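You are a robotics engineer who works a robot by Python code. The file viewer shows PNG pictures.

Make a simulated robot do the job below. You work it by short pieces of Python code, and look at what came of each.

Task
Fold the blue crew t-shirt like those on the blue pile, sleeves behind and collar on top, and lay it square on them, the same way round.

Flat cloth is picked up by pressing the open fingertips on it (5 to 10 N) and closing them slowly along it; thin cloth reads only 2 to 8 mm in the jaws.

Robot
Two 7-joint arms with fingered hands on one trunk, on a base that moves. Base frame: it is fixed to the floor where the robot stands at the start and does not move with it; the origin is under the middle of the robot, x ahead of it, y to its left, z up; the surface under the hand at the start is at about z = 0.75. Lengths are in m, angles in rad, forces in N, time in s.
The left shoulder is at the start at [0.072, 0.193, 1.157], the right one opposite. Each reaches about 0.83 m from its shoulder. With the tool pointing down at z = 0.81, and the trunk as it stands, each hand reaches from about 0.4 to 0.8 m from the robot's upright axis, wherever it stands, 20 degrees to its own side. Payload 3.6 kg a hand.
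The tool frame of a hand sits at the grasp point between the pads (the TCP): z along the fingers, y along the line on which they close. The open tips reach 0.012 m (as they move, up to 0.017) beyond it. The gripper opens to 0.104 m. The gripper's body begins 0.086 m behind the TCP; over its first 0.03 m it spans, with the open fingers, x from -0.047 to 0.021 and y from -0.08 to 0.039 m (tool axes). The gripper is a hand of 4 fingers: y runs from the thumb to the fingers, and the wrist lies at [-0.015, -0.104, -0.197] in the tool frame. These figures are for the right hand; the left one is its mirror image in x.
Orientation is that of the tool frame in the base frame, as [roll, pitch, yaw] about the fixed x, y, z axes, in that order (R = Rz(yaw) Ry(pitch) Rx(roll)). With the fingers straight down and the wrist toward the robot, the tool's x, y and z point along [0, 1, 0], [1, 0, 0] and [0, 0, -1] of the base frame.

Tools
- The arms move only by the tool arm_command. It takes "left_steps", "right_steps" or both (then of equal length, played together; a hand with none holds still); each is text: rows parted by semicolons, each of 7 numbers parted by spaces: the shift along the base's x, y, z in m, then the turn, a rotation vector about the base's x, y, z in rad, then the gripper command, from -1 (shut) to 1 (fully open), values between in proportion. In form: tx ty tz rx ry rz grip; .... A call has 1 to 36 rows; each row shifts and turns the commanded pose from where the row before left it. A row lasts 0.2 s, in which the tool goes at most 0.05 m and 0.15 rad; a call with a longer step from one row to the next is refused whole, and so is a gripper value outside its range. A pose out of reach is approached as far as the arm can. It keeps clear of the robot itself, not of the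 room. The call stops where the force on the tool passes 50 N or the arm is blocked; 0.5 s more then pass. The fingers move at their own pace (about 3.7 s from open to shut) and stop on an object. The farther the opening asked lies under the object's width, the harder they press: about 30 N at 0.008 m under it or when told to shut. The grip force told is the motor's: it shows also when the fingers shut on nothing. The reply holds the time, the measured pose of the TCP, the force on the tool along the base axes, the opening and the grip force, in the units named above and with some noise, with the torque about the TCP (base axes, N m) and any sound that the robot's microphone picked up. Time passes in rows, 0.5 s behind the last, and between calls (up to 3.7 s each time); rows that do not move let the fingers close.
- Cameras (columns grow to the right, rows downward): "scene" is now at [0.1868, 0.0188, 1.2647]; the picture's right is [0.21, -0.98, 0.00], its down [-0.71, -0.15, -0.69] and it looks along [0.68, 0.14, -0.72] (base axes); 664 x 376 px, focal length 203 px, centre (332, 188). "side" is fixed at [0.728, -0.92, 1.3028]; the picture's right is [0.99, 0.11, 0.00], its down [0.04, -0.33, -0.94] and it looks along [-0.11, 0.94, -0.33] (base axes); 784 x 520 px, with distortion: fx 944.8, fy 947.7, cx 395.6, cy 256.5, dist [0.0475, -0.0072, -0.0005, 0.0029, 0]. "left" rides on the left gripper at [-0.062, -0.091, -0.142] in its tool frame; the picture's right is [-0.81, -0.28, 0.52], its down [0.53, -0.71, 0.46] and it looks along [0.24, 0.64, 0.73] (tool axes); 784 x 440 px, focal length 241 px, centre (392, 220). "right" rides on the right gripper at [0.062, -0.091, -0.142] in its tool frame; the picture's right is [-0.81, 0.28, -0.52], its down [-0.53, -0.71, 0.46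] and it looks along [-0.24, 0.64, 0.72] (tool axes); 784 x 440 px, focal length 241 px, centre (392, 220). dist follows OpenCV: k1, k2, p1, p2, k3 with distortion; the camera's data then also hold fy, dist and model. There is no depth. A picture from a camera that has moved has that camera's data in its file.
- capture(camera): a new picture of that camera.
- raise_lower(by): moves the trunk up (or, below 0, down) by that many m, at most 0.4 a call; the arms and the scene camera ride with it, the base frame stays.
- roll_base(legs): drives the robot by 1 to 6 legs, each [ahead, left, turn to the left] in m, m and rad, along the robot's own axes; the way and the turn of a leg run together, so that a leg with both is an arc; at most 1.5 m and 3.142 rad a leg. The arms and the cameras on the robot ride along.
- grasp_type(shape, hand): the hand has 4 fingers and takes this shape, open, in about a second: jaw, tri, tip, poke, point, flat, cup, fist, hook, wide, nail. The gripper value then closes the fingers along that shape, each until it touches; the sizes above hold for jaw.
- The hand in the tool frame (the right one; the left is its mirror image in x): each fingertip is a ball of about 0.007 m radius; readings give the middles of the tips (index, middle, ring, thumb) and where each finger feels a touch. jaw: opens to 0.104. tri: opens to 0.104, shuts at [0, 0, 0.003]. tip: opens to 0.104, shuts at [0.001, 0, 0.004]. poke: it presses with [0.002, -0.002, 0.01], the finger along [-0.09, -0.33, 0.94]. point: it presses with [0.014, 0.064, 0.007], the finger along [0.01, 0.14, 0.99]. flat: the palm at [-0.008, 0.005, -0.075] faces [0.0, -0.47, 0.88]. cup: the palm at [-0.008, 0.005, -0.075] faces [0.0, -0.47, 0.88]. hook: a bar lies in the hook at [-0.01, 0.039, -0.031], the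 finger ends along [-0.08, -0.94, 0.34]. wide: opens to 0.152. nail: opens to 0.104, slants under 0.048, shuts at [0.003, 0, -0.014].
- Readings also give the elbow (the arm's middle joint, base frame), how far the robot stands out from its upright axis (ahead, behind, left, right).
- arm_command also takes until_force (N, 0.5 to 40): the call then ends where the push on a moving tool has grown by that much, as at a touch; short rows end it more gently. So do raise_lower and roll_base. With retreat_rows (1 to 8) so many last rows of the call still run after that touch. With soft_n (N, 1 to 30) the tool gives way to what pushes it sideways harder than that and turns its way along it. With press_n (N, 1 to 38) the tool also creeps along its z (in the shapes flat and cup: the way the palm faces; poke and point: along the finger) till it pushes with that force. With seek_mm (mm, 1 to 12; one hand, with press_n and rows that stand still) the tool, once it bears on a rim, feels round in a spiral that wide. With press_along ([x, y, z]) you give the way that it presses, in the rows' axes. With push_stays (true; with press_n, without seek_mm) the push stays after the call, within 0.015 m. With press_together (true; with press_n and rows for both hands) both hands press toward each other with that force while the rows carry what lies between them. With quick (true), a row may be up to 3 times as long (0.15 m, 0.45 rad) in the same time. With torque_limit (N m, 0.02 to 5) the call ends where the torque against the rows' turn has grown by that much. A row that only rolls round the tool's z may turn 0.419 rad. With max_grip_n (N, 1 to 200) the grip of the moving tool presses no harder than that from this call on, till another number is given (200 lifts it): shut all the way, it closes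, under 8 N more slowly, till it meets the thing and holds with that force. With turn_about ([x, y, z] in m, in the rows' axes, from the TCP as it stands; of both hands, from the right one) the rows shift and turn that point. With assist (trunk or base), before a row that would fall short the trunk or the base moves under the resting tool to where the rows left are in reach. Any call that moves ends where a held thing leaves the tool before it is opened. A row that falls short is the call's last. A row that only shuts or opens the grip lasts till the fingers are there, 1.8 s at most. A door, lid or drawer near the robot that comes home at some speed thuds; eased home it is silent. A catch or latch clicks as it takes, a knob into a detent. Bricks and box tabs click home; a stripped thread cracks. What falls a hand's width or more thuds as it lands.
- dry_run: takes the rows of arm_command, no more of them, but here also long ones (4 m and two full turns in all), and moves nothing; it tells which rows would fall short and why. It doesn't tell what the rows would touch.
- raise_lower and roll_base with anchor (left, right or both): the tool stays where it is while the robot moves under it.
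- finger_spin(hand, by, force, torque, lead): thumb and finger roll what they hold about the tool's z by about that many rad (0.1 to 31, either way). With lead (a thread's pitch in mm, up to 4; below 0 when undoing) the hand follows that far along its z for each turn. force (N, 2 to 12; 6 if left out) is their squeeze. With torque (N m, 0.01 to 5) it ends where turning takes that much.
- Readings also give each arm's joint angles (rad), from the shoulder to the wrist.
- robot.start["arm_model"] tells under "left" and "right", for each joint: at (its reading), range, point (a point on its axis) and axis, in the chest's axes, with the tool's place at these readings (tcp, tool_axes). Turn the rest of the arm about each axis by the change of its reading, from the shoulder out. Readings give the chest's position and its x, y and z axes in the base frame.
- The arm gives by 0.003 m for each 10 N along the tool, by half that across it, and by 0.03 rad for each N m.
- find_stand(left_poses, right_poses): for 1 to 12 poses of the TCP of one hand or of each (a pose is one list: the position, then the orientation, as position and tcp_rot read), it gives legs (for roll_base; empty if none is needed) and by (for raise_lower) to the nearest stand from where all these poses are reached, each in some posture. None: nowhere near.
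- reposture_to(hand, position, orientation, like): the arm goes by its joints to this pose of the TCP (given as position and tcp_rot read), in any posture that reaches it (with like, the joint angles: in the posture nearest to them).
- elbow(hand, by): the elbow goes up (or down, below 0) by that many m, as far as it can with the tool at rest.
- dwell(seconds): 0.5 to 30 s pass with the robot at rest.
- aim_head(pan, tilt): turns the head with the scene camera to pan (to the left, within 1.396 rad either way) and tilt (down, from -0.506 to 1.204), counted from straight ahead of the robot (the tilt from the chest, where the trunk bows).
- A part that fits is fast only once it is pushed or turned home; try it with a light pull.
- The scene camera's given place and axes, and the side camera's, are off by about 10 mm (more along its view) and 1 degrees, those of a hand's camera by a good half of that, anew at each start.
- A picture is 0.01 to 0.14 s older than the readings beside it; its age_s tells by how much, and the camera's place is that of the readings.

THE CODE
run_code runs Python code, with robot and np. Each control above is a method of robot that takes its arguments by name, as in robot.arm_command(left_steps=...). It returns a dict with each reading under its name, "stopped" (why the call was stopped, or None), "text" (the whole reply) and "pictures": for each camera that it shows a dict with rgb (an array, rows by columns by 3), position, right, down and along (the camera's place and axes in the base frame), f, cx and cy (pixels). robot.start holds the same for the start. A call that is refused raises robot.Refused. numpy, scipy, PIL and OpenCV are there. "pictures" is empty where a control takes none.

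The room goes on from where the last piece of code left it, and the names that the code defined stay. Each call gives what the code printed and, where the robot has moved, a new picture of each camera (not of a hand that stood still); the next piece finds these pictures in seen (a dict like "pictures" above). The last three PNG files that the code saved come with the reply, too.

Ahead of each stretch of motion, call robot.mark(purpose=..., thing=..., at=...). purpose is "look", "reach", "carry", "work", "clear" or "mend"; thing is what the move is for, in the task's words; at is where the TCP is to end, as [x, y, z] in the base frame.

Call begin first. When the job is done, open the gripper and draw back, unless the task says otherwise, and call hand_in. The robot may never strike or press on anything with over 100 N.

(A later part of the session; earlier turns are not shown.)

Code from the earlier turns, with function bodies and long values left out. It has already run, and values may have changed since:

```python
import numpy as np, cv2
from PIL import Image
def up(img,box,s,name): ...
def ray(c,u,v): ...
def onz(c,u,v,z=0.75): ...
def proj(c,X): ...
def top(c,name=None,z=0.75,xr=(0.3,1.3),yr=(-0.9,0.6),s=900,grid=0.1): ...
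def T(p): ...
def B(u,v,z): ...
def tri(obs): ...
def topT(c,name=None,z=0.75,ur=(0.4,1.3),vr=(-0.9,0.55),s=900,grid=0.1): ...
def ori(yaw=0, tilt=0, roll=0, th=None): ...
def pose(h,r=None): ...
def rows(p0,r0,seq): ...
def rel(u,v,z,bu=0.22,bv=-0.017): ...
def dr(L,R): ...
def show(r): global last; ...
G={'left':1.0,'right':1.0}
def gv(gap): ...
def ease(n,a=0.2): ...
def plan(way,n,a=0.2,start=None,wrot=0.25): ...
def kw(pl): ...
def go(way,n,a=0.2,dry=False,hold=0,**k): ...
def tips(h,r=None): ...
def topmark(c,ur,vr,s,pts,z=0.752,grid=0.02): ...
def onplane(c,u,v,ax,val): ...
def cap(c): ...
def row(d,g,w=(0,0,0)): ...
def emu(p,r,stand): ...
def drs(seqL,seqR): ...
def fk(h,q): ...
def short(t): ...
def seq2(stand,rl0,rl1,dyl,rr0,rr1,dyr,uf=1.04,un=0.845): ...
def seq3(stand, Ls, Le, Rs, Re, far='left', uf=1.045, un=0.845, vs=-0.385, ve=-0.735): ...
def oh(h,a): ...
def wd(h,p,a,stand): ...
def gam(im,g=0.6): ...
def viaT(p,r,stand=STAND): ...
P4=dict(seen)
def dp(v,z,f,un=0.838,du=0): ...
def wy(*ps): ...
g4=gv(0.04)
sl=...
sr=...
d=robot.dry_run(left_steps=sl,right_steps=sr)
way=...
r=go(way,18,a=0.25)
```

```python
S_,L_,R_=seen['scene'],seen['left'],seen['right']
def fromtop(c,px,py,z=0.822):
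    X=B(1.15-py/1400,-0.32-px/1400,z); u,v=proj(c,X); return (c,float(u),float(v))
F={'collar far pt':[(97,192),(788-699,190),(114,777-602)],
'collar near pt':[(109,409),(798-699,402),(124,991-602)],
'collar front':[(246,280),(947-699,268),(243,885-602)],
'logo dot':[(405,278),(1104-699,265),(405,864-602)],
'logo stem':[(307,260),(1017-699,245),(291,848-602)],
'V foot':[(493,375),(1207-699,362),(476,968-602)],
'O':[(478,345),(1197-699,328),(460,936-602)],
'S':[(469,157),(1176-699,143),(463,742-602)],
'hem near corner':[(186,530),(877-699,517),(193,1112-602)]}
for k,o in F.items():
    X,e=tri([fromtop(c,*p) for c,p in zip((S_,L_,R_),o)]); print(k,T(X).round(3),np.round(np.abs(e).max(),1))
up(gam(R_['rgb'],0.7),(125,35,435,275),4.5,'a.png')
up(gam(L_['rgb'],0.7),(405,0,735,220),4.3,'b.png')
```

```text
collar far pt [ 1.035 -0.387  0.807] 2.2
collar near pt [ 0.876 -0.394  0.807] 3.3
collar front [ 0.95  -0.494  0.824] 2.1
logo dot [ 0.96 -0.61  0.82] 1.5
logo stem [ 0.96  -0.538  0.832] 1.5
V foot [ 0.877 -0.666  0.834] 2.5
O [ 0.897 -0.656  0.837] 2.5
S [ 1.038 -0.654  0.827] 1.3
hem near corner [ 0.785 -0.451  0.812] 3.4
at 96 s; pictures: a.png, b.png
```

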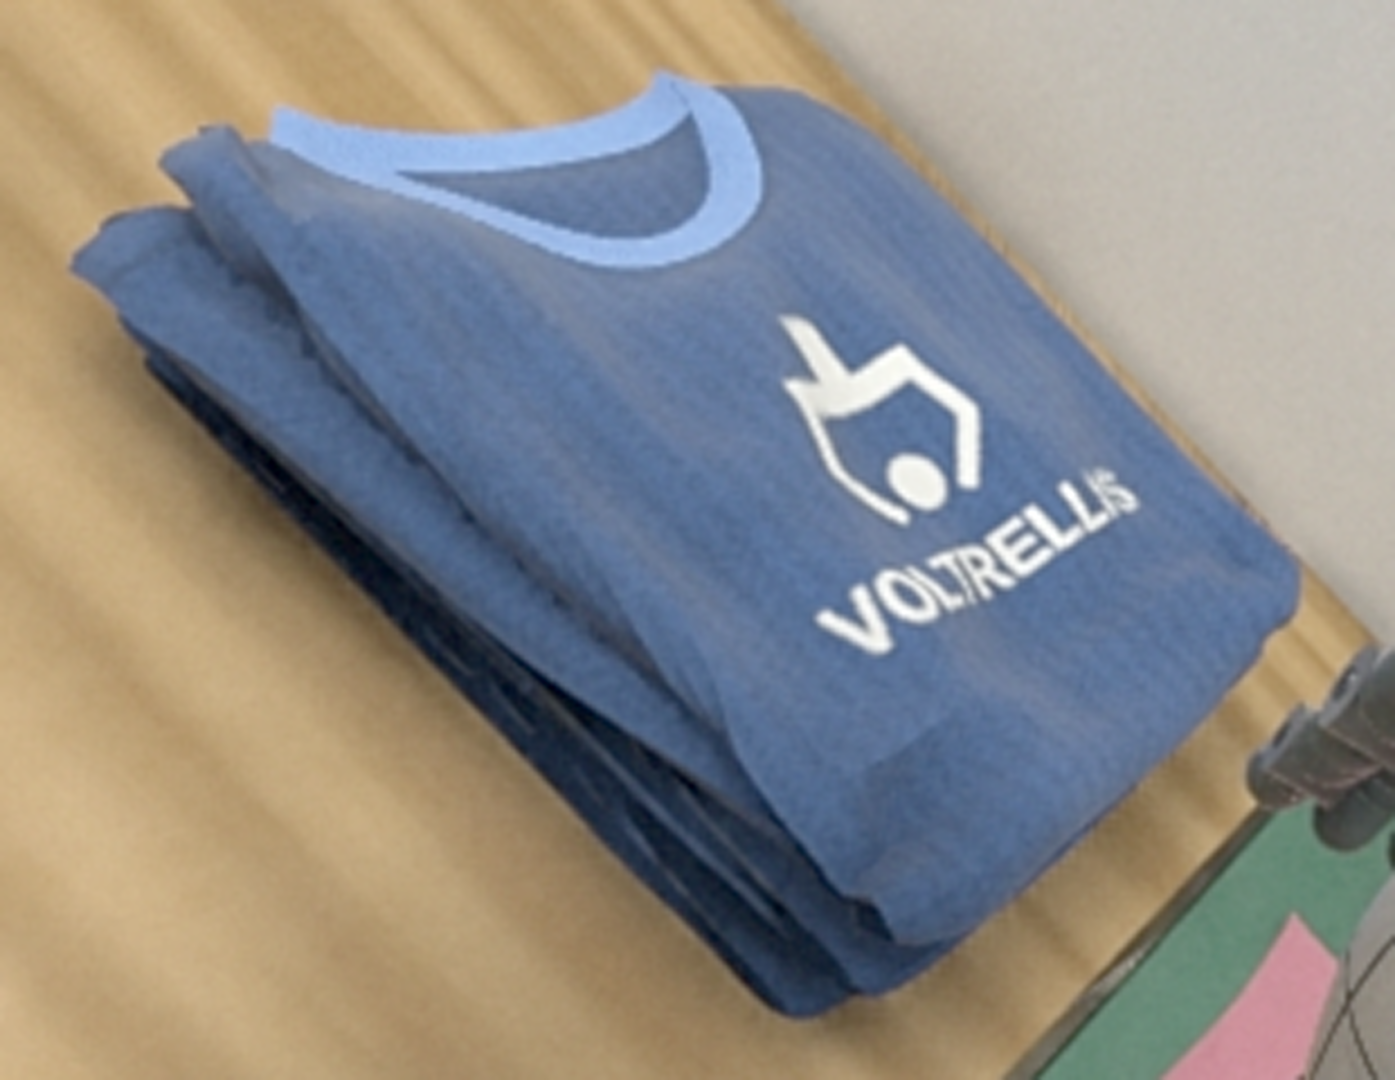

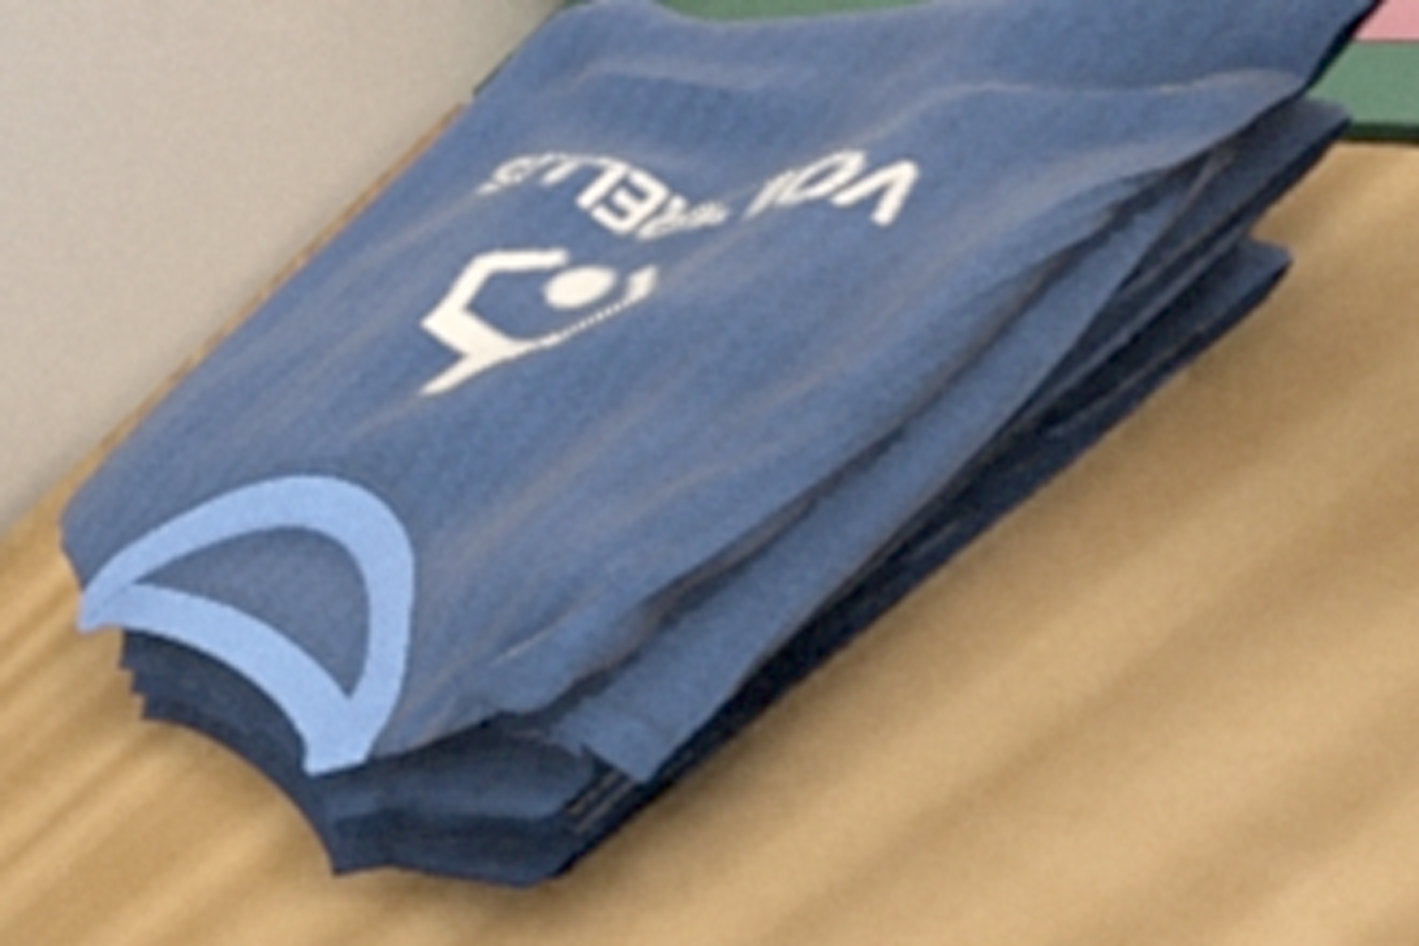

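Request:
hand_in()

```text
Handed in.
```

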